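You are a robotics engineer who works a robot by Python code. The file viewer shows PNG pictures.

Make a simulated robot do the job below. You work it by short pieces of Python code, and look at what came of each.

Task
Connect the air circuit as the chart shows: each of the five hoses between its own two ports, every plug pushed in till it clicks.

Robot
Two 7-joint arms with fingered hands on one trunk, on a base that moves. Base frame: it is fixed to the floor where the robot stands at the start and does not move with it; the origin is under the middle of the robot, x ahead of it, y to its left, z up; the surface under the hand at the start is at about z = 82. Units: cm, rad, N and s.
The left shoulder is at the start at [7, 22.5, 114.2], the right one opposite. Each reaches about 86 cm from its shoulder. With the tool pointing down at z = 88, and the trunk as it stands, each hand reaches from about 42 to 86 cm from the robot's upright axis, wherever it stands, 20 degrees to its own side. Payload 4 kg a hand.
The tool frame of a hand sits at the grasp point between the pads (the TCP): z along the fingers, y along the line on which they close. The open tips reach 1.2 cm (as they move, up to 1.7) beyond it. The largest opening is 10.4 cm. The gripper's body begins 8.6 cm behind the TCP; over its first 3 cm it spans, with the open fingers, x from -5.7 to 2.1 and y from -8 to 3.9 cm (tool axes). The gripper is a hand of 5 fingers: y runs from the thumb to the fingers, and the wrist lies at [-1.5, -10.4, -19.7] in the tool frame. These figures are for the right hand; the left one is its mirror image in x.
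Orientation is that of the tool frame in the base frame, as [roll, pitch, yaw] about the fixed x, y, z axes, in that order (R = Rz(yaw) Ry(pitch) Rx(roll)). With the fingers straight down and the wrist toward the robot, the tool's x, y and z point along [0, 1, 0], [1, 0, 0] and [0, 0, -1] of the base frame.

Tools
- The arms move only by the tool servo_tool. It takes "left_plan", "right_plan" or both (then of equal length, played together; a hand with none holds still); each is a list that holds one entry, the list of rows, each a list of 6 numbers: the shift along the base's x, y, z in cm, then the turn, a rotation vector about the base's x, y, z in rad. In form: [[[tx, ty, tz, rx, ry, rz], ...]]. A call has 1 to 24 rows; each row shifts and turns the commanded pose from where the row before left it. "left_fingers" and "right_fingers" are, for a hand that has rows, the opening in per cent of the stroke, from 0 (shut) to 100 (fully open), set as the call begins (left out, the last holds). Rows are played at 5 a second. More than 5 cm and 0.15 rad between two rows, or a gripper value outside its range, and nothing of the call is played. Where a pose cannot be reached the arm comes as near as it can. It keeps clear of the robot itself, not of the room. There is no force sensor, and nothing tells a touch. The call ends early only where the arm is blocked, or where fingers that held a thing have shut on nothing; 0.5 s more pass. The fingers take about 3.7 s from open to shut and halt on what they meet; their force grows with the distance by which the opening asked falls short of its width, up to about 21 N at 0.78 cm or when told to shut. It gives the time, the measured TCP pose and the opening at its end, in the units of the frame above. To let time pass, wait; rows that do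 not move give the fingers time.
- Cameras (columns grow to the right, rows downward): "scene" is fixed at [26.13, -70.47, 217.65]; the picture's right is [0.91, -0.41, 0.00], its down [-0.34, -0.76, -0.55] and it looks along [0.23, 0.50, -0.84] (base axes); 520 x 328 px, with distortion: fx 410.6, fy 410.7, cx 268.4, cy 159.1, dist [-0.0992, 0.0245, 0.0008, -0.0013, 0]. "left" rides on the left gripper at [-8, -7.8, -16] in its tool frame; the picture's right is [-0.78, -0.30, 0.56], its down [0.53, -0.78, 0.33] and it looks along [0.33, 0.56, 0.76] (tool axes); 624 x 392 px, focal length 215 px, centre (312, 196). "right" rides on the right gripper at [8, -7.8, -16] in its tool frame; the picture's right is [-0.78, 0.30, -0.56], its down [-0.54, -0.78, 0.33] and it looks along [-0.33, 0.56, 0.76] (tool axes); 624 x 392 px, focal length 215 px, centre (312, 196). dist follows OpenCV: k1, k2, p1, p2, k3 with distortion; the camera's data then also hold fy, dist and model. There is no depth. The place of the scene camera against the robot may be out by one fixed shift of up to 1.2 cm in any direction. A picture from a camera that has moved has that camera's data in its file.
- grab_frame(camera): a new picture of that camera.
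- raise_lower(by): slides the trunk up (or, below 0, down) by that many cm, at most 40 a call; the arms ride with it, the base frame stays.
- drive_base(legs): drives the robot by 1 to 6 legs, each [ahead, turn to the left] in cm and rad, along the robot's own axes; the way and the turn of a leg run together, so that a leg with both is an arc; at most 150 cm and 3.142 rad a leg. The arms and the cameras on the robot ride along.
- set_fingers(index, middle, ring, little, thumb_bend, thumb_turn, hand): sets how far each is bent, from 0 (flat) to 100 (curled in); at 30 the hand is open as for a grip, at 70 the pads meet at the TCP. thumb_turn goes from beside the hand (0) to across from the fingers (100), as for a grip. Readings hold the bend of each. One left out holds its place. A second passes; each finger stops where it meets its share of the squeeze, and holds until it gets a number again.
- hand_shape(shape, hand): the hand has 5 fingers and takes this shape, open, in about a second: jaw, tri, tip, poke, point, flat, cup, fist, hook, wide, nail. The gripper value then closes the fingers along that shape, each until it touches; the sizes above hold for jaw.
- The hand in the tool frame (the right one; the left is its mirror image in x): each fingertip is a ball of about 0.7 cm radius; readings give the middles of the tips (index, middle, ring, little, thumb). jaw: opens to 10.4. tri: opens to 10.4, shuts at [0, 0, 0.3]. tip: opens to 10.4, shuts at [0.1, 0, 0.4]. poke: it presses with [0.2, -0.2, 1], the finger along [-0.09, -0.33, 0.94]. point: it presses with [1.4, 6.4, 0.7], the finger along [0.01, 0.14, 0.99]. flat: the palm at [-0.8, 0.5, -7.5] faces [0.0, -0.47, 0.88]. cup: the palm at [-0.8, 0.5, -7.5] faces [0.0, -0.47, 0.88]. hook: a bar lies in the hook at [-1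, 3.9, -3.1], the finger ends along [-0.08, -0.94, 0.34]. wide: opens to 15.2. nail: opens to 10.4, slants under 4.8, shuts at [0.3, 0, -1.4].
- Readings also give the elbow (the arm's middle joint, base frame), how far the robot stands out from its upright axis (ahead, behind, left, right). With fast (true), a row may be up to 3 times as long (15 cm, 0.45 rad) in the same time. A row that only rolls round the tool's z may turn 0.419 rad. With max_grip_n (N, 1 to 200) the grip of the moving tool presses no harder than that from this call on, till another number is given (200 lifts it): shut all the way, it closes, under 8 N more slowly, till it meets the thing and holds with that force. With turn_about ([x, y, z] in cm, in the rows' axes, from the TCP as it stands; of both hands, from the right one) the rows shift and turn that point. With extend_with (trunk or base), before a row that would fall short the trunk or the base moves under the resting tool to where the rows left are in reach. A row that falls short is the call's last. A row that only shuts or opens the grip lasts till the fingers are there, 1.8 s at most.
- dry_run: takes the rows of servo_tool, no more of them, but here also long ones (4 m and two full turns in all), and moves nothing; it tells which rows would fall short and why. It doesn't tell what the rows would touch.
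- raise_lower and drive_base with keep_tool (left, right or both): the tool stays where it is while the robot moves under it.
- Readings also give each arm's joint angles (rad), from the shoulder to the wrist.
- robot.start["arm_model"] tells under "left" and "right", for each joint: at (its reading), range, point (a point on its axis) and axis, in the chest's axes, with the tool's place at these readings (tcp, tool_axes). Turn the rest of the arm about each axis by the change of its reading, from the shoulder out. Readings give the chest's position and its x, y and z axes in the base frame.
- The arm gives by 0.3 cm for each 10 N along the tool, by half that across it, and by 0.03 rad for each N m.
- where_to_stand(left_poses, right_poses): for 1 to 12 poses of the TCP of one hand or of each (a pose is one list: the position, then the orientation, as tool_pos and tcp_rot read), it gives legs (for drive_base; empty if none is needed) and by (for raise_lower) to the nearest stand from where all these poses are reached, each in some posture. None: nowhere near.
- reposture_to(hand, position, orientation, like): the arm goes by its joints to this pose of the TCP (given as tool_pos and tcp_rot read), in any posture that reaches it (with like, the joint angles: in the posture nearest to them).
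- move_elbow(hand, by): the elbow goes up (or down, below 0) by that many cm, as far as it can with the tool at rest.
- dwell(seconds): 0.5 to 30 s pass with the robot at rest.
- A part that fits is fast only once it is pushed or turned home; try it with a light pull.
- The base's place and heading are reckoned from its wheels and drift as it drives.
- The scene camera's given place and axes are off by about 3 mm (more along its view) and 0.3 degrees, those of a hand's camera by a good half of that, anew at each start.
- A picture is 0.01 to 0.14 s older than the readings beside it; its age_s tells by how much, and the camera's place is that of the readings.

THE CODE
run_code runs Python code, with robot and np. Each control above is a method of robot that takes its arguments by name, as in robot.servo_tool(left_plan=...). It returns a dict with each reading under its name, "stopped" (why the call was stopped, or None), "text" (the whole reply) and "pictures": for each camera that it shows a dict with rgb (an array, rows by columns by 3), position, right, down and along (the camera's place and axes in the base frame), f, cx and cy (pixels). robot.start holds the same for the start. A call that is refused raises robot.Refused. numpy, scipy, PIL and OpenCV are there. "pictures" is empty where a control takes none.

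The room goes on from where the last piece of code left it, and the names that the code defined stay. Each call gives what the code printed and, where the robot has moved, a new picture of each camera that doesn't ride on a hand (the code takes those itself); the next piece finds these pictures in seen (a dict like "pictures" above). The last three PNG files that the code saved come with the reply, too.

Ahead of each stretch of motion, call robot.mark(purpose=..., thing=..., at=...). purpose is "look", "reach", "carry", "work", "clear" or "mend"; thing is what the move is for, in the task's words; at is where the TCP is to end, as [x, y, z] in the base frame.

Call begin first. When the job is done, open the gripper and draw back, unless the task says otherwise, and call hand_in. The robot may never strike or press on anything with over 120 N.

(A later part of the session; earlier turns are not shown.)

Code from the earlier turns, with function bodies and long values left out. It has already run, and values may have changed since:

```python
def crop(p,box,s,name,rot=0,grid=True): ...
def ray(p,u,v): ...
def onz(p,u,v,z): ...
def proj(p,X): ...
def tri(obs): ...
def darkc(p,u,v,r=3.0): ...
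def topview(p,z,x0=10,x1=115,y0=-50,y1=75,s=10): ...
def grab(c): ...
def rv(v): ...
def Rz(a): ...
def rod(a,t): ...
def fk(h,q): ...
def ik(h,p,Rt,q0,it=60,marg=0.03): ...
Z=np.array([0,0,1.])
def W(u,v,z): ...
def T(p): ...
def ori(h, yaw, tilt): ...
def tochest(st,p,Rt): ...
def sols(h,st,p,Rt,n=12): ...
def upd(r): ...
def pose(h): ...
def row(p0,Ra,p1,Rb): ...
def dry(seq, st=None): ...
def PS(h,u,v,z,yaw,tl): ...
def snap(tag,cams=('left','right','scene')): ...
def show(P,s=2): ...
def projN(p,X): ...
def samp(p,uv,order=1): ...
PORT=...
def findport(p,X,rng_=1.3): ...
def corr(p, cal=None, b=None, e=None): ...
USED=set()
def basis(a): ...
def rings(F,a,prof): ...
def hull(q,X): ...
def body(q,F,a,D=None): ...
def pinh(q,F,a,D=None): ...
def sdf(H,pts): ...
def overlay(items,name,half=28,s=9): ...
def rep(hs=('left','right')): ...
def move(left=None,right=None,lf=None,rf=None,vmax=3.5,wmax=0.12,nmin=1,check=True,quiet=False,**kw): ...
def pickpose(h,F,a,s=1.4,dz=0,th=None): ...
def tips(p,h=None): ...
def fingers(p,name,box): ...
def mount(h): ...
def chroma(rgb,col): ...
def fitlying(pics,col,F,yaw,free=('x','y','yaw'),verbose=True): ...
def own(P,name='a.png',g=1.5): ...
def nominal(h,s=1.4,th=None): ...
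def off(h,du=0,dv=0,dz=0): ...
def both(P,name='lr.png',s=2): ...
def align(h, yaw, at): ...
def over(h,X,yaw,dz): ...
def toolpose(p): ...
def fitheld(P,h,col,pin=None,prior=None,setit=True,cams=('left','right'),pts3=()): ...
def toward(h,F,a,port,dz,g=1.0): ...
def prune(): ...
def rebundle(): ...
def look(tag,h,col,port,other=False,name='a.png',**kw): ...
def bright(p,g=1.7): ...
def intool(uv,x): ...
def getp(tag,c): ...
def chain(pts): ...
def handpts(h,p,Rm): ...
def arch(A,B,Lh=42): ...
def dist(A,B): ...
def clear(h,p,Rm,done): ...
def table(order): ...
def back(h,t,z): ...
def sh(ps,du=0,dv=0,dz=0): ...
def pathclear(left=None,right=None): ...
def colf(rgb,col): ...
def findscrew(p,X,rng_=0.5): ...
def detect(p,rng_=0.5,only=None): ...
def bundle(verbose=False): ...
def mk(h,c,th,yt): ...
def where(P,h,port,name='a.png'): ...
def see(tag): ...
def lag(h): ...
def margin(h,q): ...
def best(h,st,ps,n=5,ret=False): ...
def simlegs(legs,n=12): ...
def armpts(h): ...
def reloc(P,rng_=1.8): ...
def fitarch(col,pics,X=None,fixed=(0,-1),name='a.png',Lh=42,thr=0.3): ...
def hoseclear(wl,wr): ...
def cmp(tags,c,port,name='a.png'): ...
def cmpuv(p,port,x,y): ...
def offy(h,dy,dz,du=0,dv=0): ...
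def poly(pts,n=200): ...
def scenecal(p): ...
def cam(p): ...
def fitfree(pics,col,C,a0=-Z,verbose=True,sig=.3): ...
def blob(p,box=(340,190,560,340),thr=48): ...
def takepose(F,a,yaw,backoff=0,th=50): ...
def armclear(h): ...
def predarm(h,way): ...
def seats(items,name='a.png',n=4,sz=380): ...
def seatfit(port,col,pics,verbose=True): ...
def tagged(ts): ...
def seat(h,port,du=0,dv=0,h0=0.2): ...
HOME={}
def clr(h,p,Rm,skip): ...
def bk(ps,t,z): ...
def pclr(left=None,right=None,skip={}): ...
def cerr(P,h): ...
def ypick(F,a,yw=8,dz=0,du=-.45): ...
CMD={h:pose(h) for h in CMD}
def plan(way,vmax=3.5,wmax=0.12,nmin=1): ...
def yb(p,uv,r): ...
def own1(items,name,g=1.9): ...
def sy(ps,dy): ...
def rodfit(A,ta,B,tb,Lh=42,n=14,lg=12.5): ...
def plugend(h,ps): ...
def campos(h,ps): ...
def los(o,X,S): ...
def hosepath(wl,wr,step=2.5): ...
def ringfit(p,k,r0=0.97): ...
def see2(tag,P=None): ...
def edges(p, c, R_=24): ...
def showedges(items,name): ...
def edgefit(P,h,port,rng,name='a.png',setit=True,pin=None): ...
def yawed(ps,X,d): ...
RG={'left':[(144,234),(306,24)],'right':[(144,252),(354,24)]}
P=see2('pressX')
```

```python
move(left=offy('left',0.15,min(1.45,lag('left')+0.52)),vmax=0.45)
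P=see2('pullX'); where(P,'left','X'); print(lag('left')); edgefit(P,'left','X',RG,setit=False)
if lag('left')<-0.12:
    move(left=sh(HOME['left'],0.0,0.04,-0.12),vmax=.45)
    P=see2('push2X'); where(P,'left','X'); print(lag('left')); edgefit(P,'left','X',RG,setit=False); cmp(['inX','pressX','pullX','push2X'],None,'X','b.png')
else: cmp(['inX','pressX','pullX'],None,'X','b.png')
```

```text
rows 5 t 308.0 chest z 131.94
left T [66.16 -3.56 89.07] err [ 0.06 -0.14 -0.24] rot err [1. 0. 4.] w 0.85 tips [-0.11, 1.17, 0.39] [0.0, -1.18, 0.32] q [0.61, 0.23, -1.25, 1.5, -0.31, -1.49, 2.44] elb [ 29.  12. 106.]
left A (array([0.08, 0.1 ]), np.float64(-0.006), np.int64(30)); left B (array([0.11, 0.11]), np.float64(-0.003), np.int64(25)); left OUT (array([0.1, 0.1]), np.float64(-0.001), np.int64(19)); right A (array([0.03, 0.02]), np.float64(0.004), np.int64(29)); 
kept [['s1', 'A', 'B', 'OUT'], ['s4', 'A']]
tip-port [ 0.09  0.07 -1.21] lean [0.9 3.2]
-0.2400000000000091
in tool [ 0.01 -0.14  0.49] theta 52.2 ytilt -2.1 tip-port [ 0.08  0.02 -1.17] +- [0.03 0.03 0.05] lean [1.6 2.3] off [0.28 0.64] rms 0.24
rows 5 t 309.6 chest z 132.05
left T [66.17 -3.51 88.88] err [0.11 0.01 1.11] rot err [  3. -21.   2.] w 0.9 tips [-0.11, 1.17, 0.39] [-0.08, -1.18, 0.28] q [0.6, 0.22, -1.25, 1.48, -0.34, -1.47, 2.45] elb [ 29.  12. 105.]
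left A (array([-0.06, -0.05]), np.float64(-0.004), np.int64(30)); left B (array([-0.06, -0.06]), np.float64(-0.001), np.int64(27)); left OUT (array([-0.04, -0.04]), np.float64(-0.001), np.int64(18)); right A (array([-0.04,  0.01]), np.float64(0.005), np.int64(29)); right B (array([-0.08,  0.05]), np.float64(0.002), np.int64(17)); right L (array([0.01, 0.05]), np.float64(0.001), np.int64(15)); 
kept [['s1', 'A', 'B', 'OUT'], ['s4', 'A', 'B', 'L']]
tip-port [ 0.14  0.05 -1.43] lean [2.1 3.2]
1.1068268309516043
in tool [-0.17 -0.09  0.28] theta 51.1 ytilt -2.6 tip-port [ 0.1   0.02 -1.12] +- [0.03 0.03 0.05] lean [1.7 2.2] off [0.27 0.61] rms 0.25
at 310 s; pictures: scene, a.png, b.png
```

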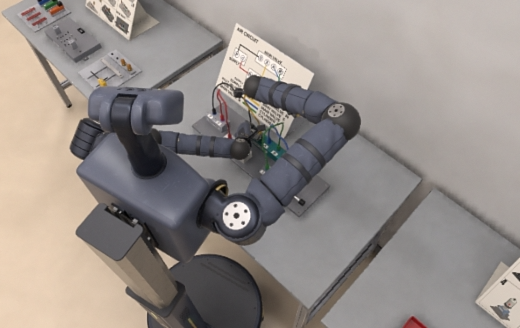

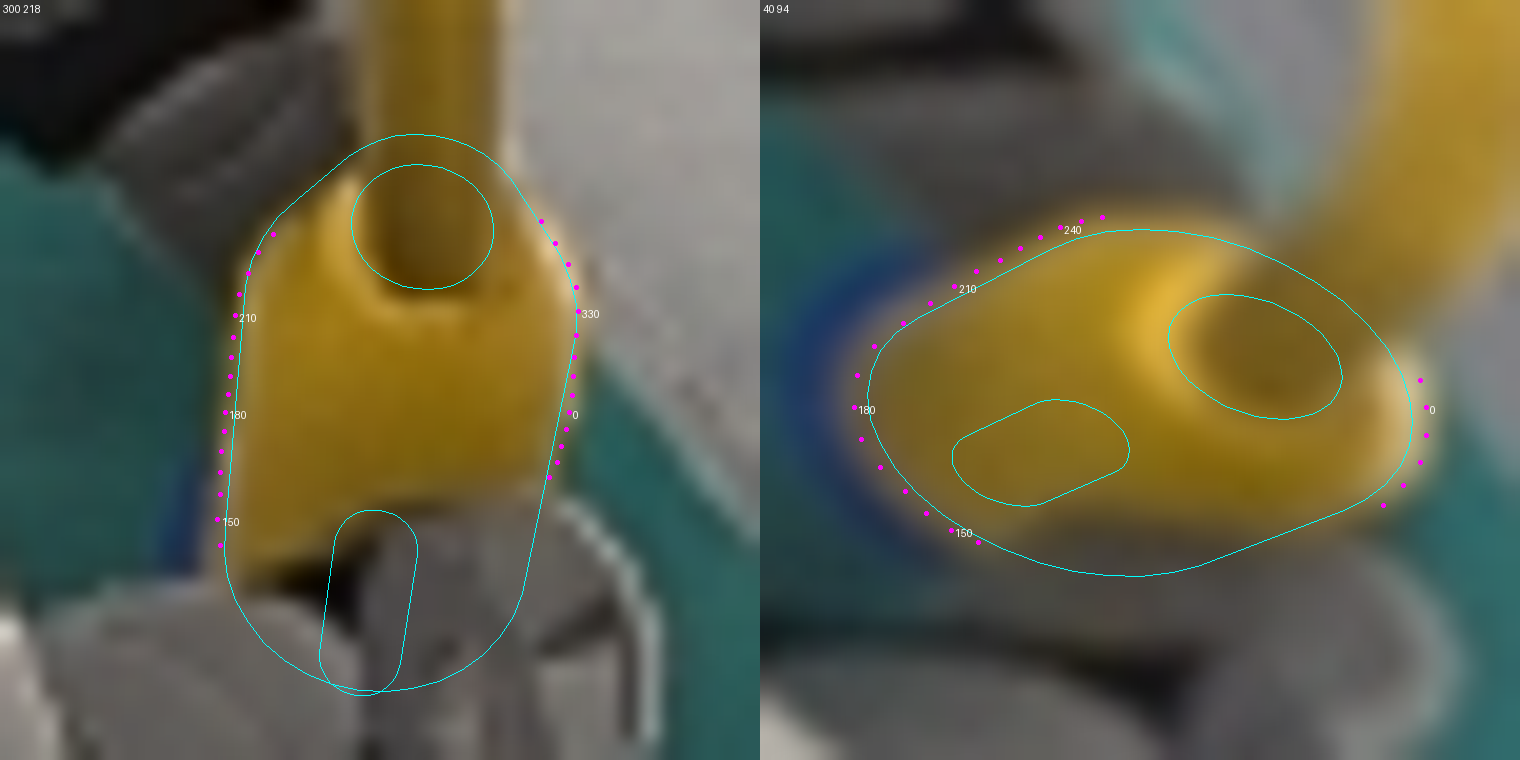

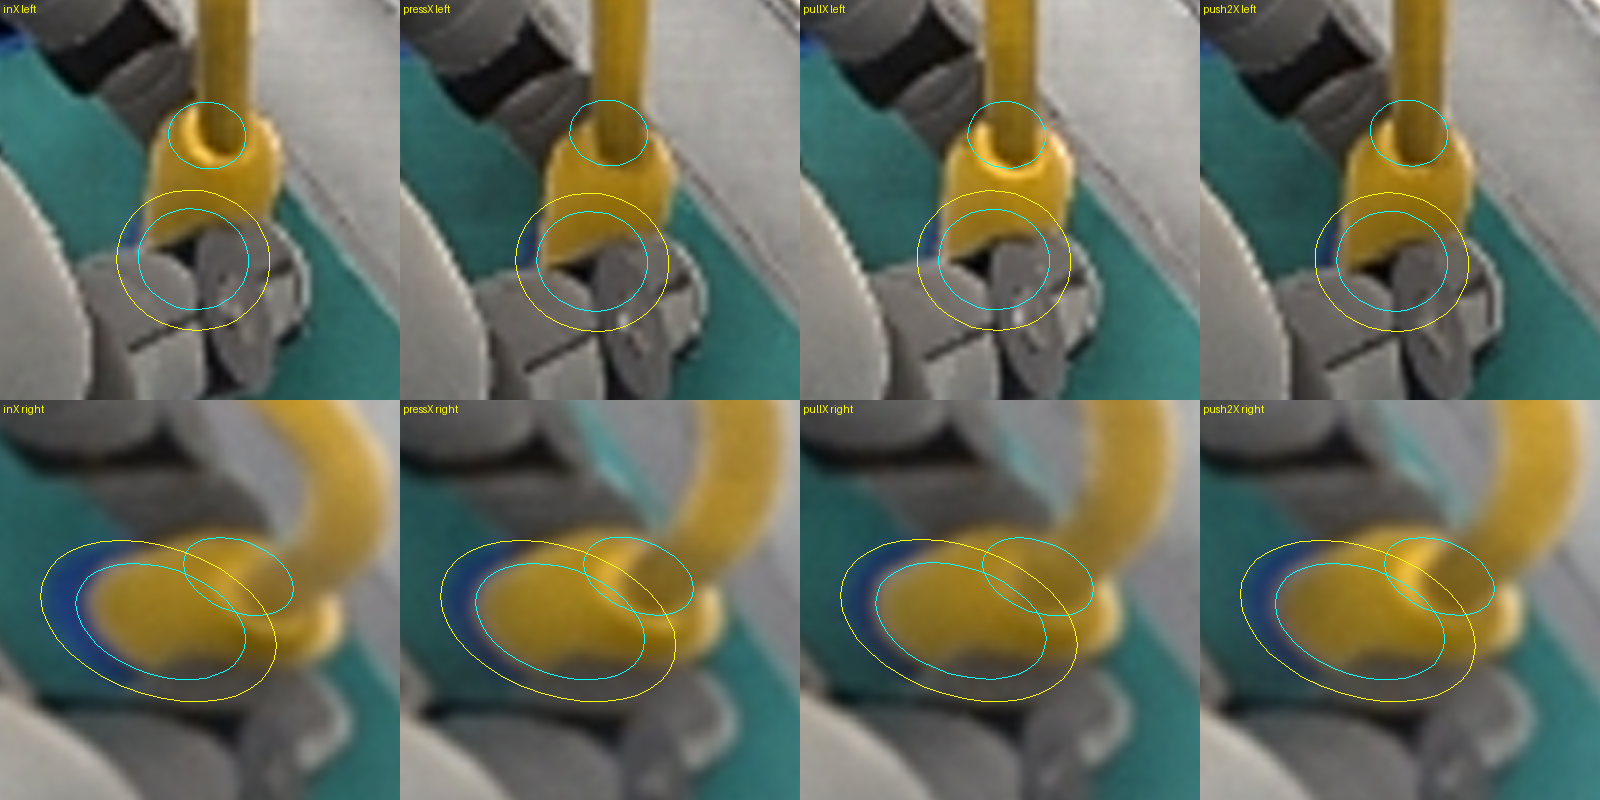

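```python
robot.mark(purpose="clear",thing="yellow hose plug in port X",at=off('left',0,0,.9)[0].round(1).tolist())
move(left=offy('left',0.1,0.95),lf=25,vmax=.6,nmin=2)
USED.add('X')
P=see2('relX'); cmp(['pressX','push2X','relX'],None,'X','b.png')
edgefit(P,'left','X',{'left':[(306,234)],'right':[(354,252)]},setit=False)
fitheld(P,'right','yellow',cams=('right',),setit=False)
pO=over('right','OUT',-35,1.6)
wl=[PS('left',62,-3.6,92,77,-40),PS('left',54,-4,93.5,72,-40),PS('left',48.5,0,93,50,-40),PS('left',47.5,6,92,25,-40),PS('left',48,10,91,8,-40),PS('left',48.5,11,90.5,2,-40)]
wr=[PS('right',68,-18.5,113.5,19,29),PS('right',67,-17.5,114,16,23),PS('right',62,-13,112,4,0),PS('right',55.5,-7,106,-18,-28),sh(pO,-.6,0,4),pO]
pclr(wl,wr,{'left':'X'}); Y=hosepath(wl,wr); print(dry({'left':wl,'right':wr})[:300]); predarm('right',wr); predarm('left',wl); print(T(pO[0]))
```

```text
rows 3 t 310.7 chest z 132.03
left T [66.05 -3.58 88.85] err [-0.04 -0.16  0.13] rot err [ 6. -2.  3.] w 2.62 tips [0.04, 1.97, 0.47] [-0.15, -2.04, 0.29] q [0.6, 0.22, -1.24, 1.49, -0.33, -1.48, 2.44] elb [ 29.  12. 105.]
left A (array([-0.14,  0.07]), np.float64(-0.003), np.int64(23)); left B (array([-0.13,  0.03]), np.float64(-0.003), np.int64(17)); right A (array([-0.02, -0.14]), np.float64(0.0), np.int64(23)); right B (array([-0.05, -0.13]), np.float64(0.002), np.int64(15)); right L (array([ 0.02, -0.11]), np.float64(-0.003), np.int64(19)); 
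kept [['A', 'B'], ['s4', 'A', 'B', 'L']]
in tool [-0.14  0.02  0.3 ] theta 52.0 ytilt -3.1 tip-port [ 0.09  0.09 -1.28] +- [0.02 0.02 0.04] lean [1.2 1.5] off [0.29 0.39] rms 0.22
right in tool: centre [ 0.12 -0.2   0.26] theta 43.1 ytilt -12.9 | tip [ 68.67 -21.71 112.41] lean deg [  7.  -55.7] off [0.   0.24] rms 0.07
left hard [1.2, 2.0, 2.8, 3.4, 3.7, 3.6, 3.9, 4.2, 4.6, 5.1, 5.7, 6.2, 6.6, 6.7, 6.7, 6.7, 6.7, 6.7, 6.7, 6.8, 6.9, 7.1, 7.3, 7.5, 7.7, 7.9, 8.0, 8.1, 8.1] 
   soft [0.8, 0.9, 0.9, 1.1, 1.8, 2.7, 3.5, 3.8, 4.3, 4.8, 5.1, 5.5, 5.8, 5.9, 6.1, 6.2, 6.3, 6.4, 6.6, 6.8, 7.0, 7.2, 7.4, 7.7, 8.0, 8.3, 8.4, 8.5, 8.2]
right hard [20.2, 20.4, 20.5, 20.7, 20.9, 21.0, 21.2, 21.4, 21.7, 22.1, 21.6, 21.2, 20.8, 20.5, 20.2, 19.9, 19.5, 19.0, 18.4, 17.8, 16.9, 15.3, 13.3, 11.1, 8.9, 6.7, 4.9, 3.2, 2.6] 
   soft [6.3, 6.2, 6.2, 6.1, 6.0, 5.9, 5.7, 5.3, 4.7, 3.9, 3.3, 3.0, 3.2, 3.1, 3.3, 3.9, 4.1, 4.0, 3.9, 3.6, 3.2, 2.8, 2.3, 1.8, 1.9, 2.6, 3.1, 3.2, 3.3]
hand-hand [9.4, 9.2, 9.4, 10.3, 10.9, 11.7, 12.6, 13.8, 15.0, 16.0, 16.8, 17.4, 17.9, 17.9, 17.7, 17.1, 16.5, 16.1, 15.9, 16.0, 16.4, 15.6, 14.6, 13.6, 13.0, 12.7, 13.0, 13.4, 13.4]
chord [26.9, 27.0, 27.1, 27.2, 27.2, 27.2, 26.9, 26.3, 25.7, 25.0, 24.4, 23.8, 23.3, 22.8, 22.3, 21.6, 20.6, 19.2, 17.3, 15.2, 13.3, 11.8, 10.4, 9.7]
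hose-L [2.3, 2.7, 4.0, 6.0, 8.3, 10.4, 11.9, 13.3, 14.5, 15.6, 16.3, 16.9, 17.4, 17.9, 18.4, 18.9, 19.3, 19.0, 18.3, 17.2, 16.4, 15.7, 15.6, 15.6]
hose-R [3.2, 3.2, 3.2, 3.3, 3.3, 3.3, 3.4, 3.5, 3.5, 3.5, 3.5, 3.5, 3.5, 3.5, 3.4, 3.3, 3.2, 3.2, 3.2, 3.2, 3.1, 3.1, 3.1, 3.1]
hose-soft [1.3, 1.3, 1.2, 1.2, 1.2, 1.1, 1.0, 0.8, 0.6, 0.6, 0.8, 1.2, 1.7, 2.3, 2.9, 3.5, 4.0, 4.2, 4.3, 4.4, 4.4, 4.4, 4.4, 4.4]
Rmin [8.4, 8.5, 8.6, 8.7, 8.9, 8.9, 9.0, 8.8, 8.6, 8.5, 8.3, 8.2, 8.1, 8.0, 7.9, 7.8, 7.6, 7.3, 6.9, 6.5, 6.2, 6.0, 5.8, 5.7]
every row is in reach
left fingertips at the last pose, as now bent (base frame): [[43.5, 28.0, 90.1], [39.7, 30.9, 93.8], [38.7, 32.4, 93.1], [38.1, 33.5, 93.0], [39.6, 26.5, 90.2]]
right fingertips at the last pose, as now bent (base frame): [[56.4, 16.1, 91.4], [53.1, 11.6, 95.0], [52.6, 10.0, 94
right arm clearance [19.8 20.9 21.4 21.6 21.5 21.4 21.1 20.9 20.6 20.3 19.8 19.  17.9 16.7 15.1 13.6 12.1 10.5  9.7  9.2  9. ] elbow [ 51. -35. 115.] q [ 1.04  0.07 -2.01  1.65  0.   -1.78  3.  ]
left arm clearance [ 4.3  5.7  7.2  9.2 11.3 13.5 15.6 18.1 20.1 20.8 21.3 21.6 21.7 21.9 22.1 22.4 22.4 22.1 21.6 21.1] elbow [ 17.  33. 126.] q [ 1.23  1.16 -2.06  1.75  0.17  0.16  1.88]
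[57.039 -4.482 91.558]
at 311 s; pictures: scene, b.png, a.png
```

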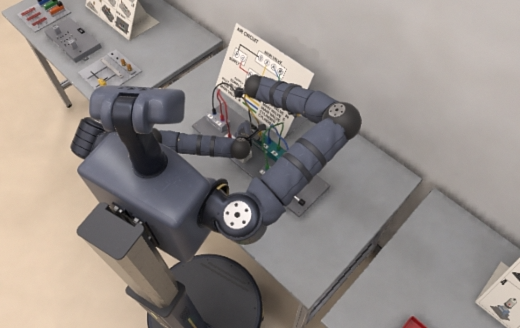

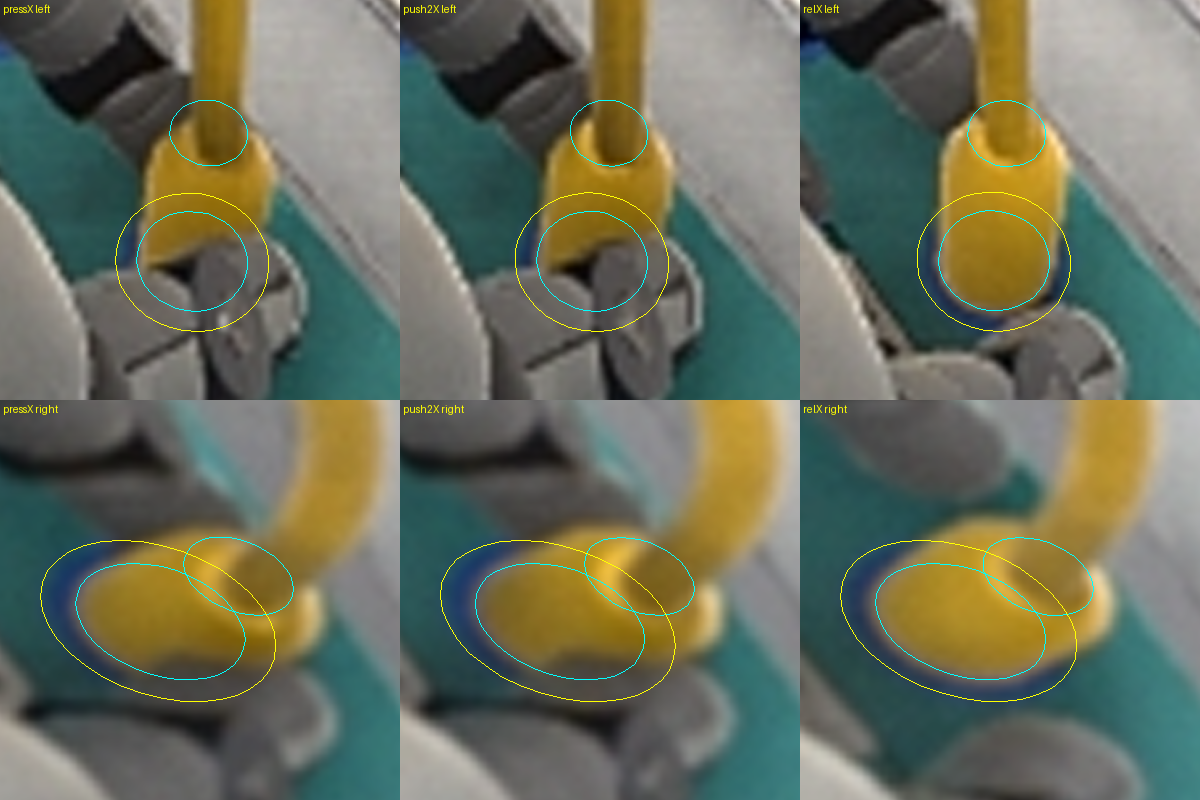

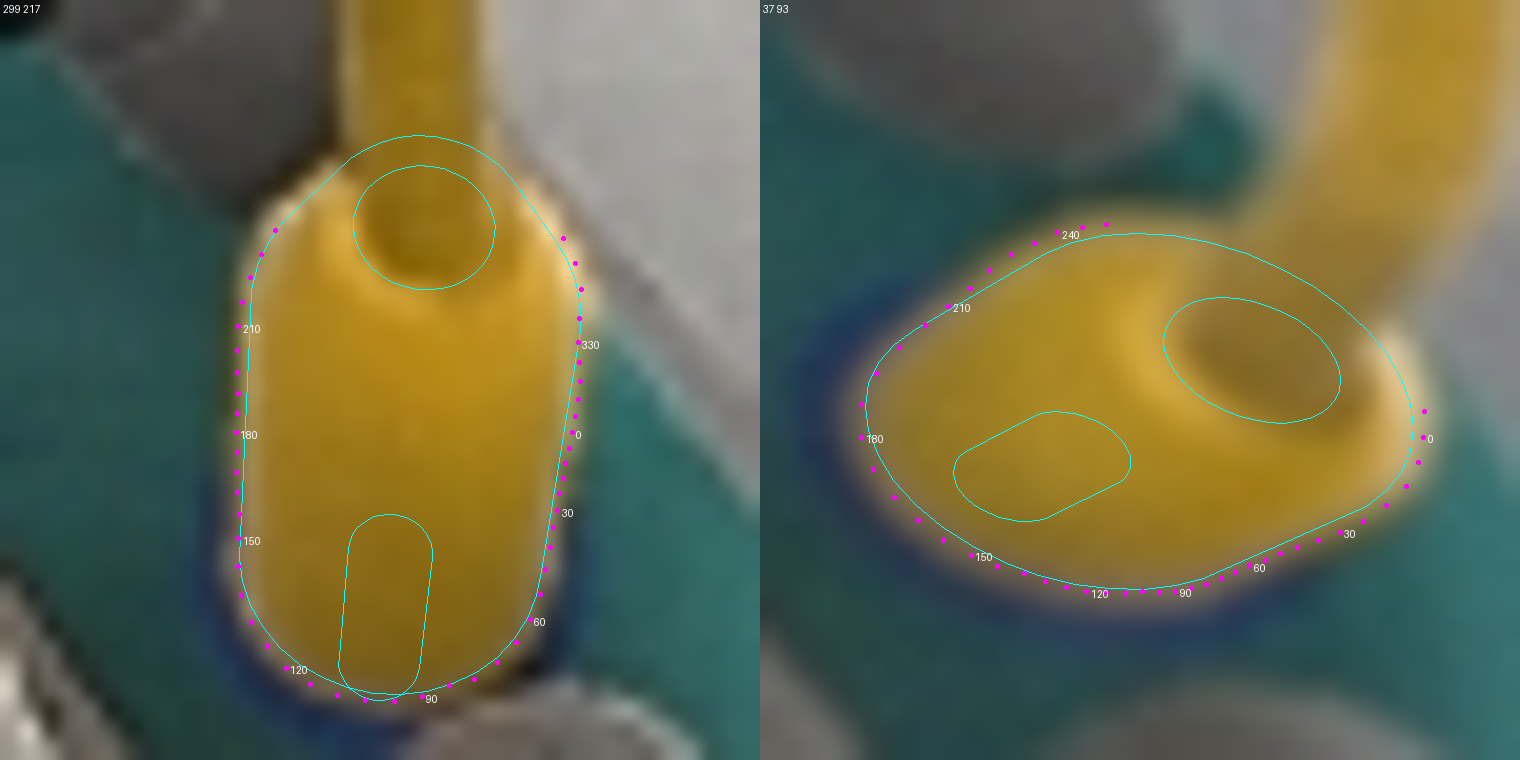

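```python
for y in (-30,-24,-18):
    pO=over('right','OUT',y,1.6)
    wr=[PS('right',68,-18.5,113.5,19,29),PS('right',67,-17.5,114,16,23),PS('right',61.5,-13,112,6,0),PS('right',54.5,-6.5,106,-12,-28),sh(pO,-.8,0,4),pO]
    print(y); pclr(None,wr); predarm('right',wr)
    ex=[(pO[0]-4.2*Z,rv(W(*e)*.1)@pO[1]) for e in ((0,0,0),(1,0,0),(0,1,0),(-1,0,0),(0,-1,0))]
    print(dry({'left':wl+[wl[-1]]*5,'right':wr+ex})[:150], clr('right',*ex[0],'OUT'))
```

```text
-30
right hard [20.6, 21.1, 21.5, 21.9, 22.2, 21.7, 21.3, 20.9, 20.6, 20.3, 20.0, 19.6, 19.1, 18.6, 17.7, 16.5, 14.9, 13.0, 10.9, 8.8, 6.7, 4.9, 3.3, 2.7] 
   soft [6.1, 5.8, 5.3, 4.7, 3.9, 3.3, 3.1, 3.2, 3.1, 3.5, 4.2, 4.4, 4.4, 4.4, 4.1, 3.6, 3.1, 2.4, 1.8, 1.8, 2.3, 2.5, 2.7, 2.7]
hand-hand [9.4, 8.8, 8.1, 7.1, 5.9, 4.8, 3.8, 2.9, 2.2, 1.9, 1.2, 1.0, 1.5, 1.9, 1.8, 1.4, -0.0, -1.9, -3.4, -4.4, -4.9, -4.2, -4.7, -3.9]
right arm clearance [19.8 20.9 21.4 21.6 21.6 21.5 21.3 21.1 20.9 20.5 20.  19.1 17.9 16.6 15.  13.4 11.9 10.7  9.9  9.3  9. ] elbow [ 52. -36. 116.] q [ 1.08  0.1  -2.06  1.7  -0.01 -1.71  3.  ]
every row is in reach
left fingertips at the last pose, as now bent (base frame): [[43.5, 28.0, 90.1], [39.7, 30.9, 93.8], [38.7, 32.4, 93.1], [38.1,  (np.float64(2.2), np.float64(3.2), np.float64(2.0))
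-24
right hard [20.5, 21.1, 21.5, 21.9, 22.2, 21.8, 21.3, 20.9, 20.6, 20.3, 20.0, 19.6, 19.1, 18.6, 17.8, 16.6, 15.1, 13.2, 11.0, 8.8, 6.8, 5.0, 3.5, 2.8] 
   soft [6.1, 5.8, 5.4, 4.7, 4.0, 3.3, 3.1, 3.3, 3.1, 3.5, 4.1, 4.4, 4.4, 4.4, 4.2, 3.7, 3.0, 2.1, 1.4, 1.2, 1.6, 1.9, 1.9, 2.0]
hand-hand [9.4, 8.8, 8.1, 7.1, 6.0, 4.9, 3.8, 2.9, 2.3, 2.0, 1.2, 1.0, 1.4, 1.9, 1.9, 1.4, 0.2, -1.6, -2.9, -4.0, -5.0, -4.6, -4.5, -3.8]
right arm clearance [19.8 20.9 21.4 21.6 21.6 21.5 21.3 21.1 20.9 20.5 20.  19.1 17.9 16.6 15.1 13.5 12.  10.8 10.   9.3  9. ] elbow [ 53. -37. 117.] q [ 1.13  0.13 -2.11  1.74 -0.04 -1.62  3.  ]
every row is in reach
left fingertips at the last pose, as now bent (base frame): [[43.5, 28.0, 90.1], [39.7, 30.9, 93.8], [38.7, 32.4, 93.1], [38.1,  (np.float64(2.0), np.float64(2.3), np.float64(2.1))
-18
right hard [20.5, 21.1, 21.5, 21.9, 22.2, 21.7, 21.3, 20.9, 20.6, 20.3, 20.0, 19.6, 19.1, 18.6, 17.8, 16.6, 15.2, 13.2, 11.1, 8.9, 6.9, 5.1, 3.6, 3.0] 
   soft [6.1, 5.8, 5.4, 4.7, 4.0, 3.3, 3.1, 3.3, 3.1, 3.5, 4.1, 4.4, 4.4, 4.4, 4.2, 3.7, 2.9, 1.8, 0.9, 0.5, 0.8, 1.1, 1.2, 1.3]
hand-hand [9.4, 8.8, 8.1, 7.1, 6.0, 4.9, 3.8, 2.9, 2.3, 2.0, 1.2, 1.0, 1.4, 1.9, 1.9, 1.4, 0.3, -1.4, -2.6, -3.6, -4.5, -4.9, -4.3, -3.6]
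right arm clearance [19.8 20.9 21.4 21.6 21.6 21.5 21.3 21.1 20.9 20.5 20.  19.1 17.9 16.6 15.1 13.5 12.  10.8  9.9  9.2  8.9] elbow [ 53. -39. 118.] q [ 1.15  0.18 -2.13  1.77 -0.09 -1.51  2.97]
every row is in reach
left fingertips at the last pose, as now bent (base frame): [[43.5, 28.0, 90.1], [39.7, 30.9, 93.8], [38.7, 32.4, 93.1], [38.1,  (np.float64(1.3), np.float64(1.6), np.float64(2.3))
at 311 s; pictures: scene
```

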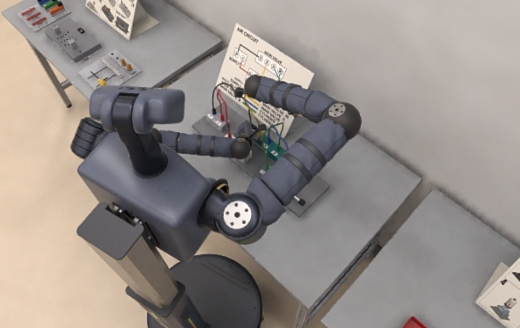

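```python
pO=over('right','OUT',-30,1.8)
wr=[PS('right',68,-18.5,113.5,19,29),PS('right',67,-17.5,114,16,23),PS('right',61.5,-13,112,6,0),PS('right',54.5,-6,106,-15,-28),sh(pO,-.8,0,4),pO]
pclr(wl,wr,{'left':'X'}); print(len(plan({'left':wl,'right':wr},3,.115)['left']))
robot.mark(purpose="carry",thing="yellow hose plug to port OUT",at=pO[0].round(1).tolist())
move(left=wl,right=wr,vmax=3,wmax=.115)
P=see2('nearO'); both(P); F,a=fitheld(P,'right','yellow',setit=False); overlay([(bright(P[c],1.3),F,a,[PORT['OUT']]) for c in ('left','right')],'a.png')
```

```text
left hard [1.2, 2.0, 2.8, 3.4, 3.7, 3.6, 3.9, 4.1, 4.5, 5.1, 5.7, 6.2, 6.6, 6.7, 6.7, 6.7, 6.7, 6.7, 6.7, 6.8, 6.9, 7.0, 7.3, 7.5, 7.7, 7.9, 8.0, 8.1, 8.1] 
   soft [0.8, 0.9, 0.9, 1.0, 1.8, 2.7, 3.4, 3.8, 4.2, 4.7, 5.1, 5.5, 5.8, 5.9, 6.1, 6.2, 6.3, 6.4, 6.6, 6.7, 6.9, 7.2, 7.4, 7.7, 8.0, 8.3, 8.5, 8.5, 8.2]
right hard [20.2, 20.4, 20.5, 20.7, 20.8, 21.0, 21.2, 21.4, 21.8, 22.2, 21.7, 21.2, 20.9, 20.6, 20.3, 20.1, 19.7, 19.3, 18.9, 17.9, 16.7, 15.3, 13.4, 11.2, 9.0, 6.9, 5.1, 3.5, 2.8] 
   soft [6.3, 6.2, 6.2, 6.1, 6.0, 5.9, 5.7, 5.4, 4.8, 4.0, 3.3, 3.1, 3.2, 3.2, 3.6, 4.3, 4.6, 4.6, 4.8, 4.6, 4.2, 3.7, 2.9, 2.1, 1.9, 2.3, 2.5, 2.6, 2.7]
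hand-hand [9.4, 9.2, 9.4, 10.3, 10.8, 11.6, 12.5, 13.7, 14.8, 15.7, 16.5, 17.0, 17.5, 17.5, 17.2, 16.4, 15.7, 15.1, 14.8, 14.8, 15.2, 15.0, 14.2, 13.7, 13.4, 13.5, 13.4, 13.5, 13.6]
20
rows 20 t 315.5 chest z 132.06
left T [48.5  10.9  90.59] err [ 0.   -0.1   0.09] rot err [-1. -5. -4.] w 2.76 tips [0.04, 1.97, 0.47] [-0.05, -2.1, 0.29] q [1.21, 1.17, -2.03, 1.75, 0.12, 0.16, 1.91] elb [ 17.  33. 126.]
right T [57.16 -4.41 91.76] err [0.09 0.07 0.  ] rot err [-4.  2. -1.] w 0.57 tips [0.09, 1.1, 0.42] [0.09, -1.19, 0.25] q [0.85, 0.18, -1.78, 1.7, -0.25, -1.67, 2.74] elb [ 48. -39. 110.]
left IN (array([-0.01,  0.05]), np.float64(0.003), np.int64(25)); right S (array([-0.08, -0.02]), np.float64(0.017), np.int64(21)); right IN (array([-0.01, -0.04]), np.float64(0.001), np.int64(19)); right OUT (array([ 0.01, -0.04]), np.float64(0.0), np.int64(15)); 
kept [['OUT', 's1', 'IN'], ['s4', 'S', 'IN', 'OUT']]
right in tool: centre [ 0.21 -0.11  0.4 ] theta 50.2 ytilt -12.0 | tip [57.33 -3.73 88.95] lean deg [0.4 5.1] off [-0.06 -0.15] rms 0.08
at 316 s; pictures: scene, lr.png, a.png
```

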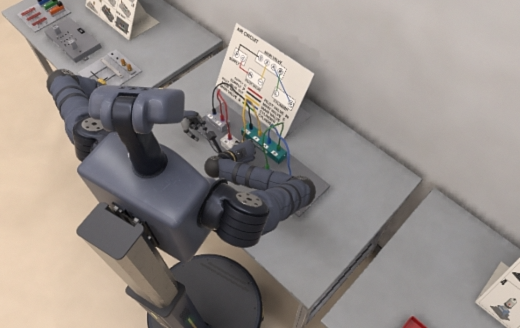

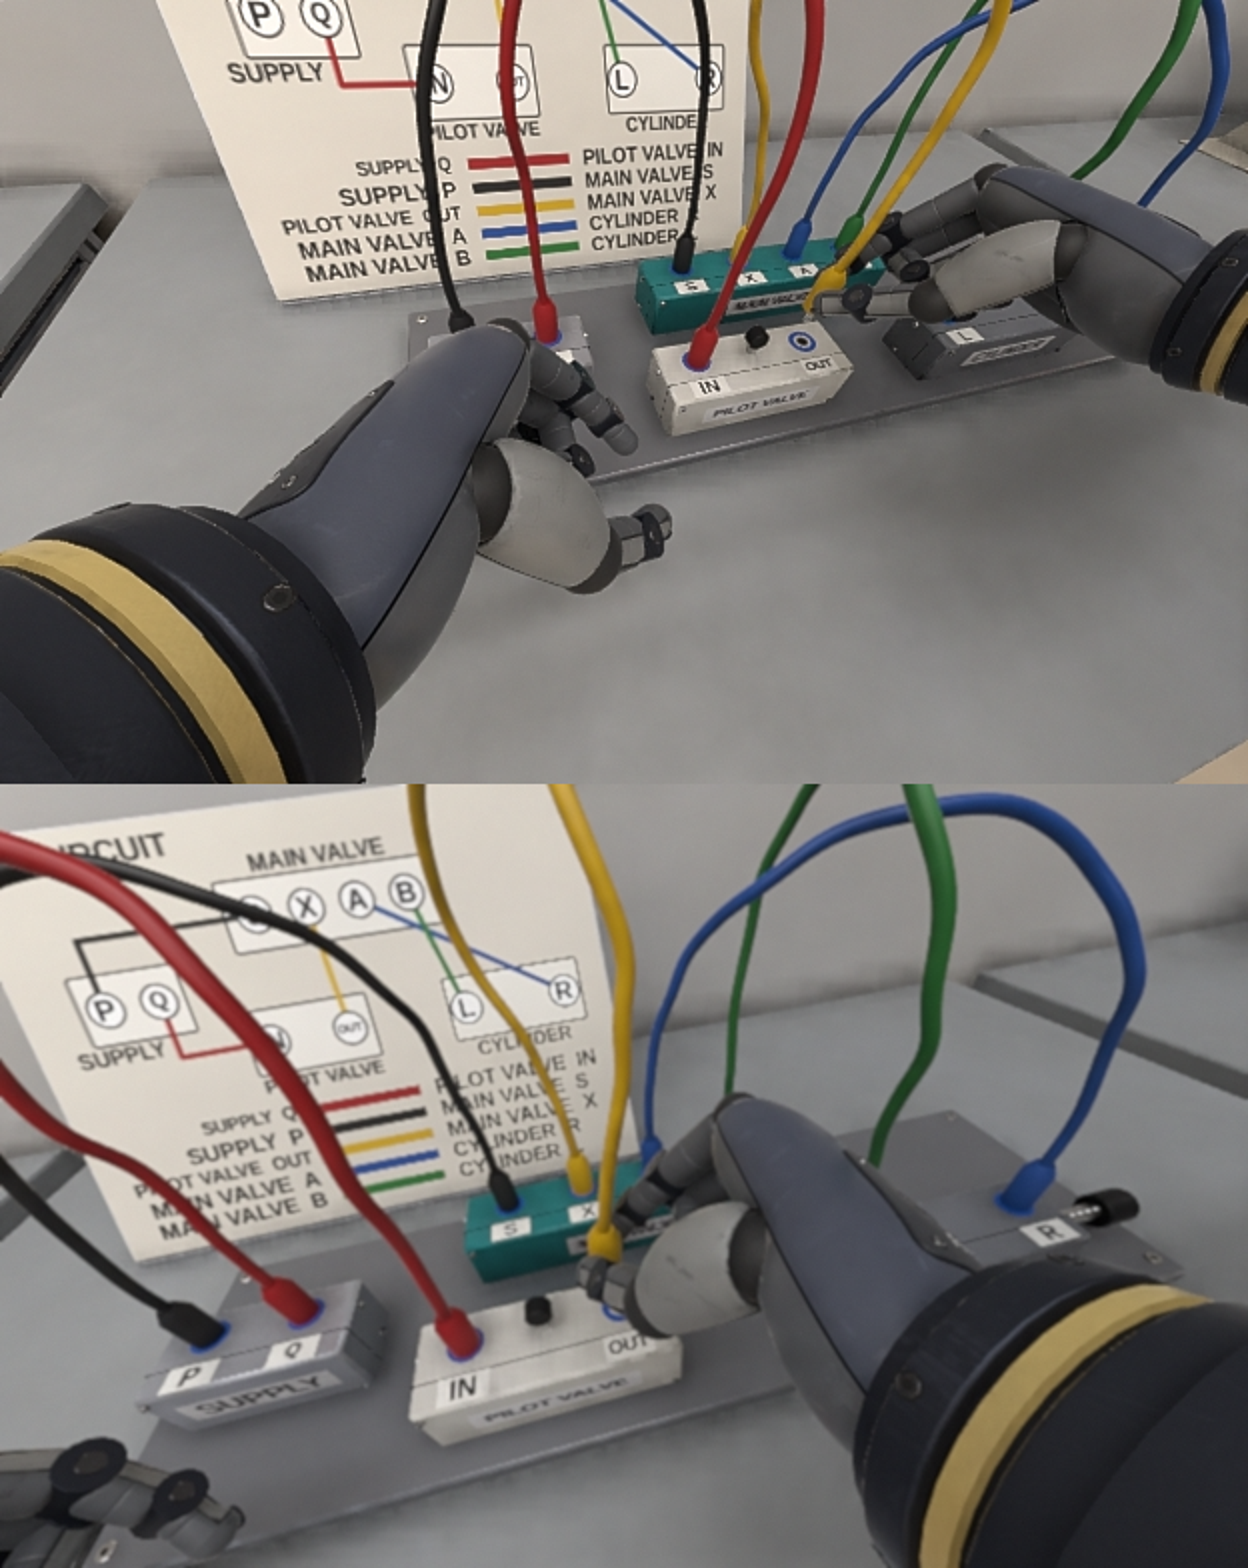

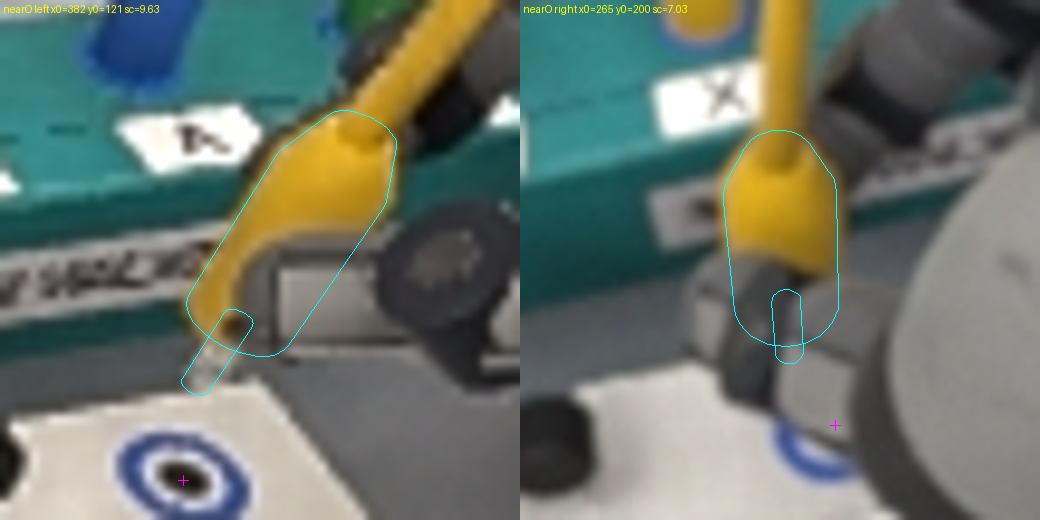

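```python
F,a=fitheld(P,'right','yellow')
RO={'left':[(126,276),(324,0)],'right':[(162,240),(300,30)]}
F,a=edgefit(P,'right','OUT',RO,setit=False)
crop(bright(P['left'],1.3),(390,140,420,178),24,'b.png')
```

```text
right in tool: centre [ 0.21 -0.11  0.4 ] theta 50.2 ytilt -12.0 | tip [57.33 -3.73 88.95] lean deg [0.4 5.1] off [-0.06 -0.15] rms 0.08
in tool [ 0.25 -0.13  0.35] theta 49.8 ytilt -12.5 tip-port [0.22 0.44 1.77] +- [0.09 0.05 0.03] lean [-0.3  5. ] off [0.28 0.2 ] rms 1.2
at 316 s; pictures: a.png, b.png
```

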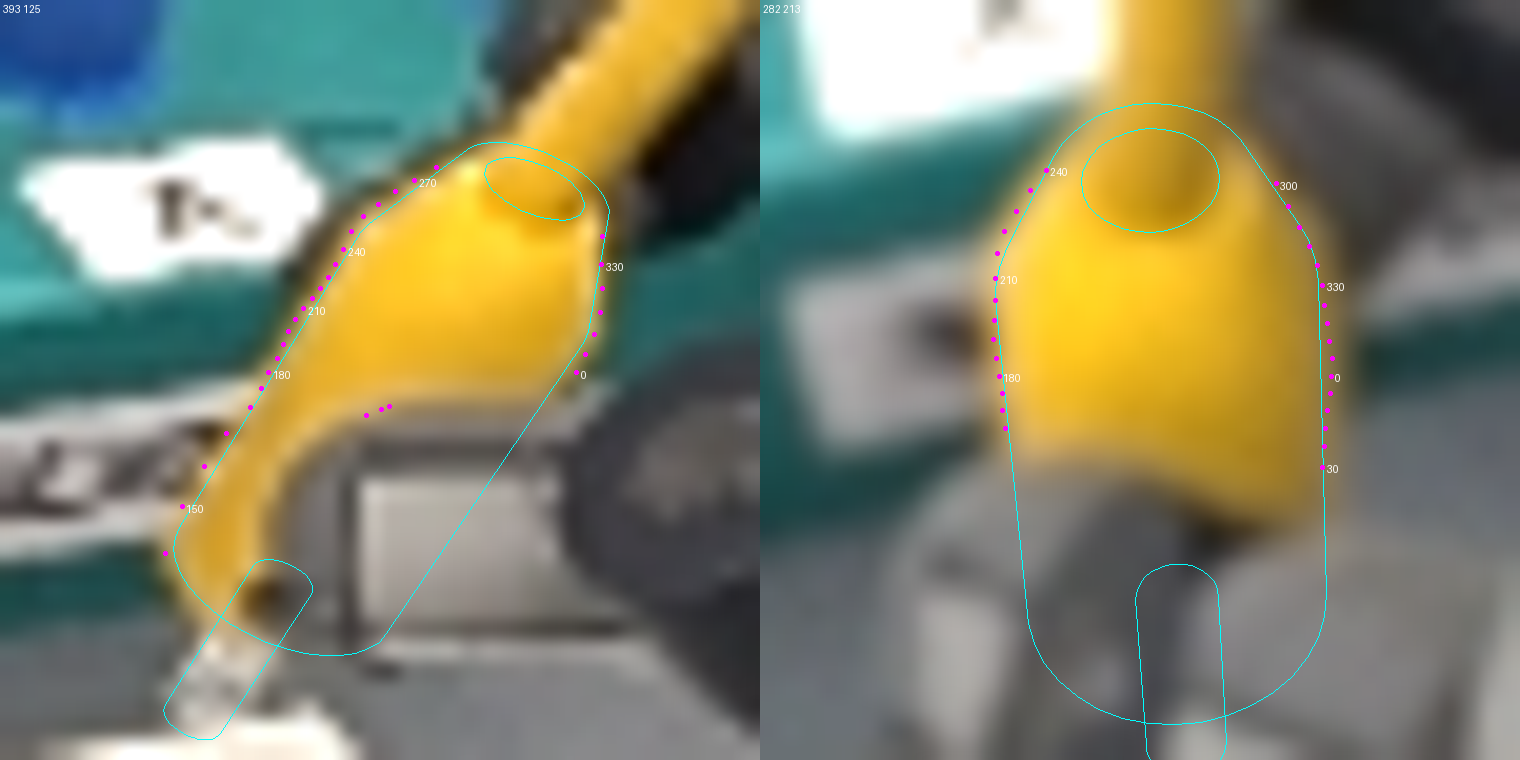

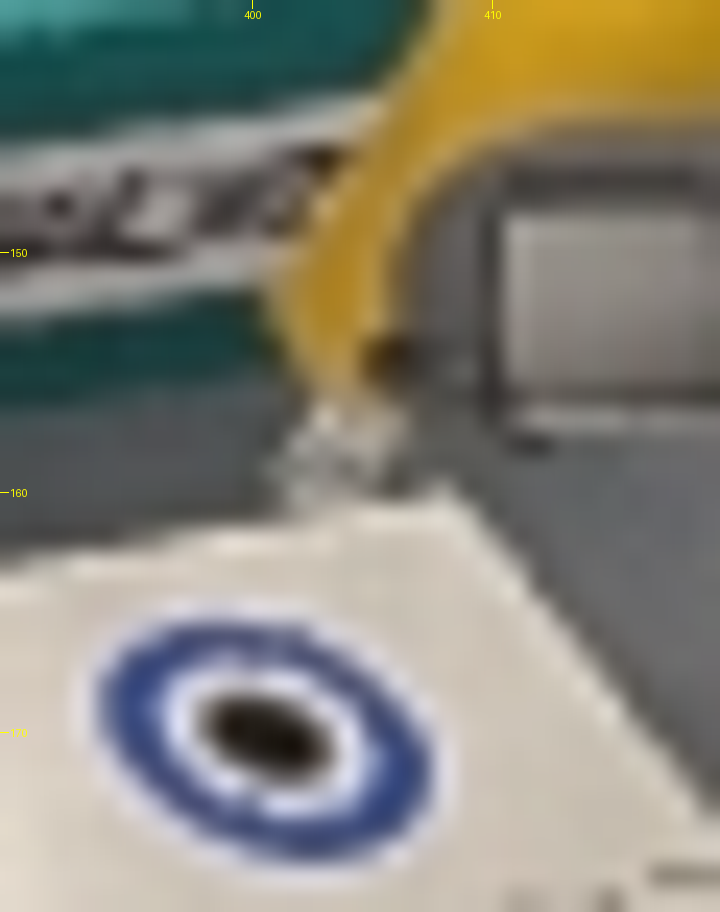

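```python
RO={'left':[(144,276),(324,0)],'right':[(162,240),(300,30)]}
F,a=edgefit(P,'right','OUT',RO)
tg=toward('right',F,a,'OUT',0.3,0.85); print(clr('right',*sh(tg,0,0,-1.8),'OUT'))
move(right=tg,vmax=.6,wmax=.04)
P=see2('nearO2'); F,a=edgefit(P,'right','OUT',RO); fitheld(P,'right','yellow',setit=False); crop(bright(P['left'],1.3),(388,144,418,182),24,'b.png')
```

```text
in tool [ 0.25 -0.12  0.35] theta 49.9 ytilt -12.1 tip-port [0.25 0.43 1.76] +- [0.08 0.05 0.03] lean [0.1 4.9] off [0.29 0.2 ] rms 0.18
(np.float64(2.5), np.float64(3.4), np.float64(2.2))
rows 4 t 318.4 chest z 131.9
right T [56.84 -4.61 90.48] err [0.02 0.1  0.14] rot err [-5. -1. -1.] w 0.64 tips [0.1, 1.17, 0.58] [0.09, -1.19, 0.25] q [0.75, 0.17, -1.7, 1.66, -0.33, -1.67, 2.59] elb [ 47. -40. 108.]
left IN (array([-0.01,  0.04]), np.float64(0.003), np.int64(25)); left OUT (array([0.  , 0.03]), np.float64(0.001), np.int64(15)); right S (array([ 0.06, -0.03]), np.float64(0.013), np.int64(20)); right IN (array([ 0.11, -0.04]), np.float64(-0.002), np.int64(22)); 
kept [['s1', 'IN', 'OUT'], ['S', 'IN']]
in tool [ 0.08 -0.11  0.45] theta 50.4 ytilt -8.8 tip-port [ 0.13 -0.16  0.37] +- [0.08 0.06 0.03] lean [ 3.5 -0.5] off [0.13 0.24] rms 0.15
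right in tool: centre [ 0.05 -0.08  0.47] theta 49.6 ytilt -8.3 | tip [57.21 -4.4  87.59] lean deg [ 3.5 -1.5] off [-0.1  -0.23] rms 0.07
at 319 s; pictures: scene, a.png, b.png
```

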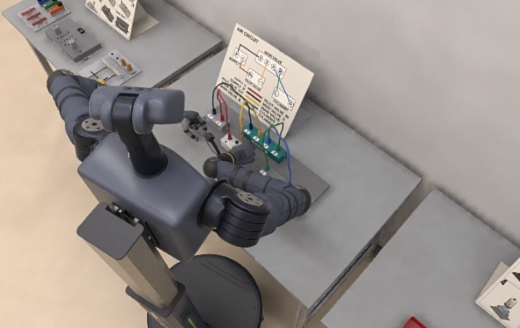

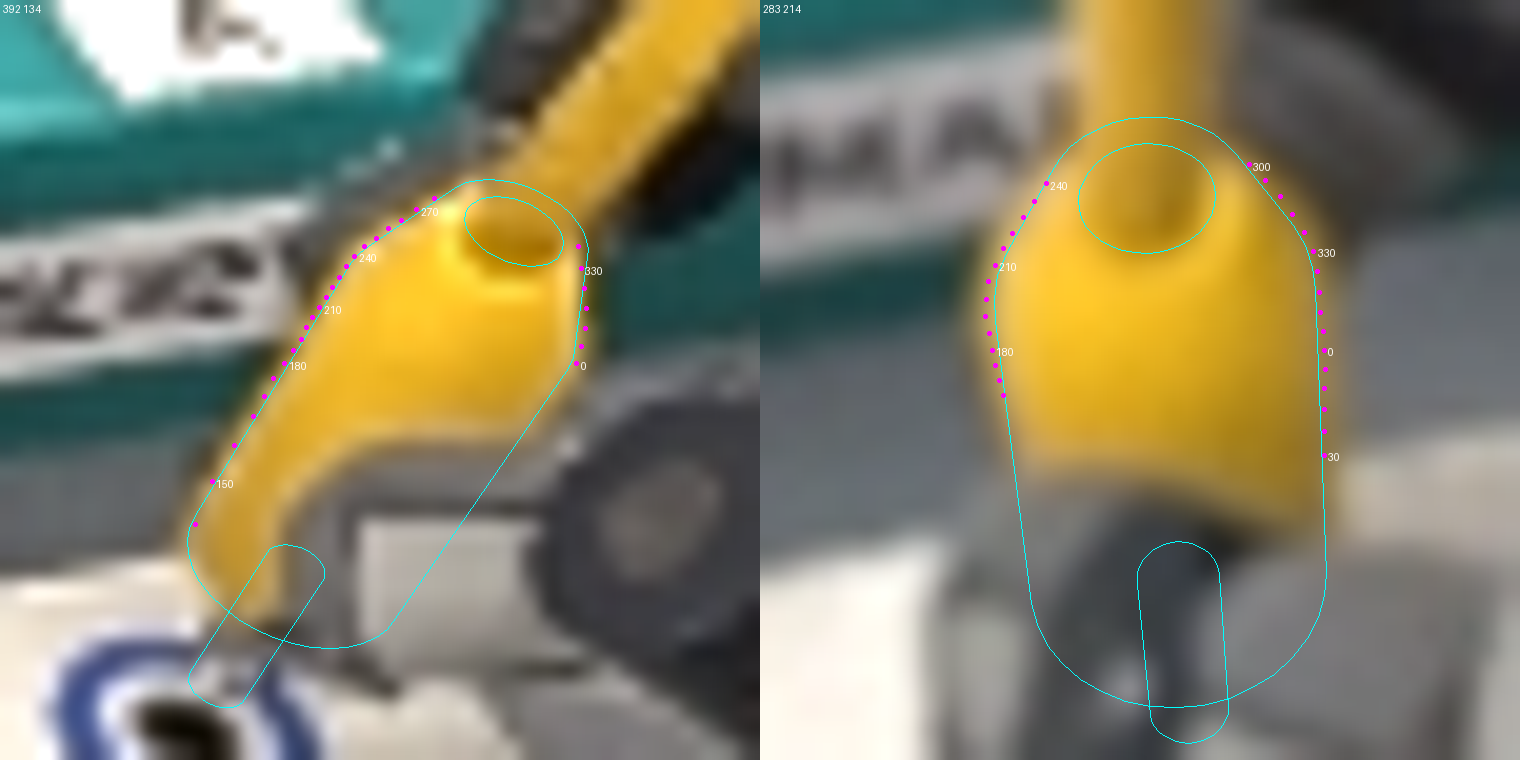

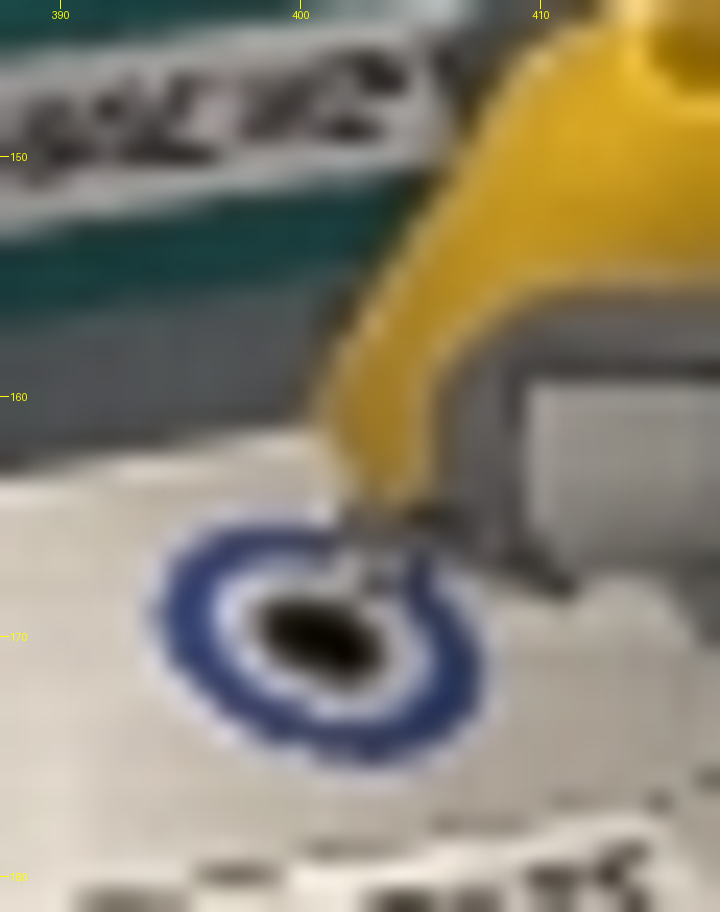

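```python
robot.mark(purpose="work",thing="push yellow hose plug into port OUT",at=off('right',-.13,.17,-2.5)[0].round(1).tolist())
move(right=[off('right',-.13,.19,-0.15),off('right',-.13,.19,-1.35)],vmax=0.4)
USED.add('OUT')
P=see2('inO'); where(P,'right','OUT'); print(lag('right')); edgefit(P,'right','OUT',RO,setit=False); cmp(['nearO2','inO'],None,'OUT','b.png')
```

```text
rows 5 t 320.3 chest z 132.16
right T [56.6  -4.34 89.51] err [-0.09  0.19  0.52] rot err [ 1. -6.  1.] w 0.71 tips [0.25, 1.09, 0.48] [0.09, -1.19, 0.25] q [0.69, 0.17, -1.65, 1.62, -0.39, -1.63, 2.57] elb [ 45. -40. 106.]
left IN (array([-0.01,  0.05]), np.float64(0.004), np.int64(26)); right A (array([-0.06, -0.05]), np.float64(0.003), np.int64(14)); right IN (array([-0.02, -0.19]), np.float64(0.0), np.int64(16)); 
kept [['s1', 'IN'], ['A', 'IN']]
tip-port [-0.12  0.04 -0.7 ] lean [ 3.6 -0.1]
0.5176115874006513
in tool [ 0.22 -0.02  0.35] theta 50.7 ytilt -8.9 tip-port [-0.05  0.06 -0.5 ] +- [0.07 0.04 0.03] lean [3.7 0.1] off [0.2  0.08] rms 0.18
at 321 s; pictures: scene, a.png, b.png
```

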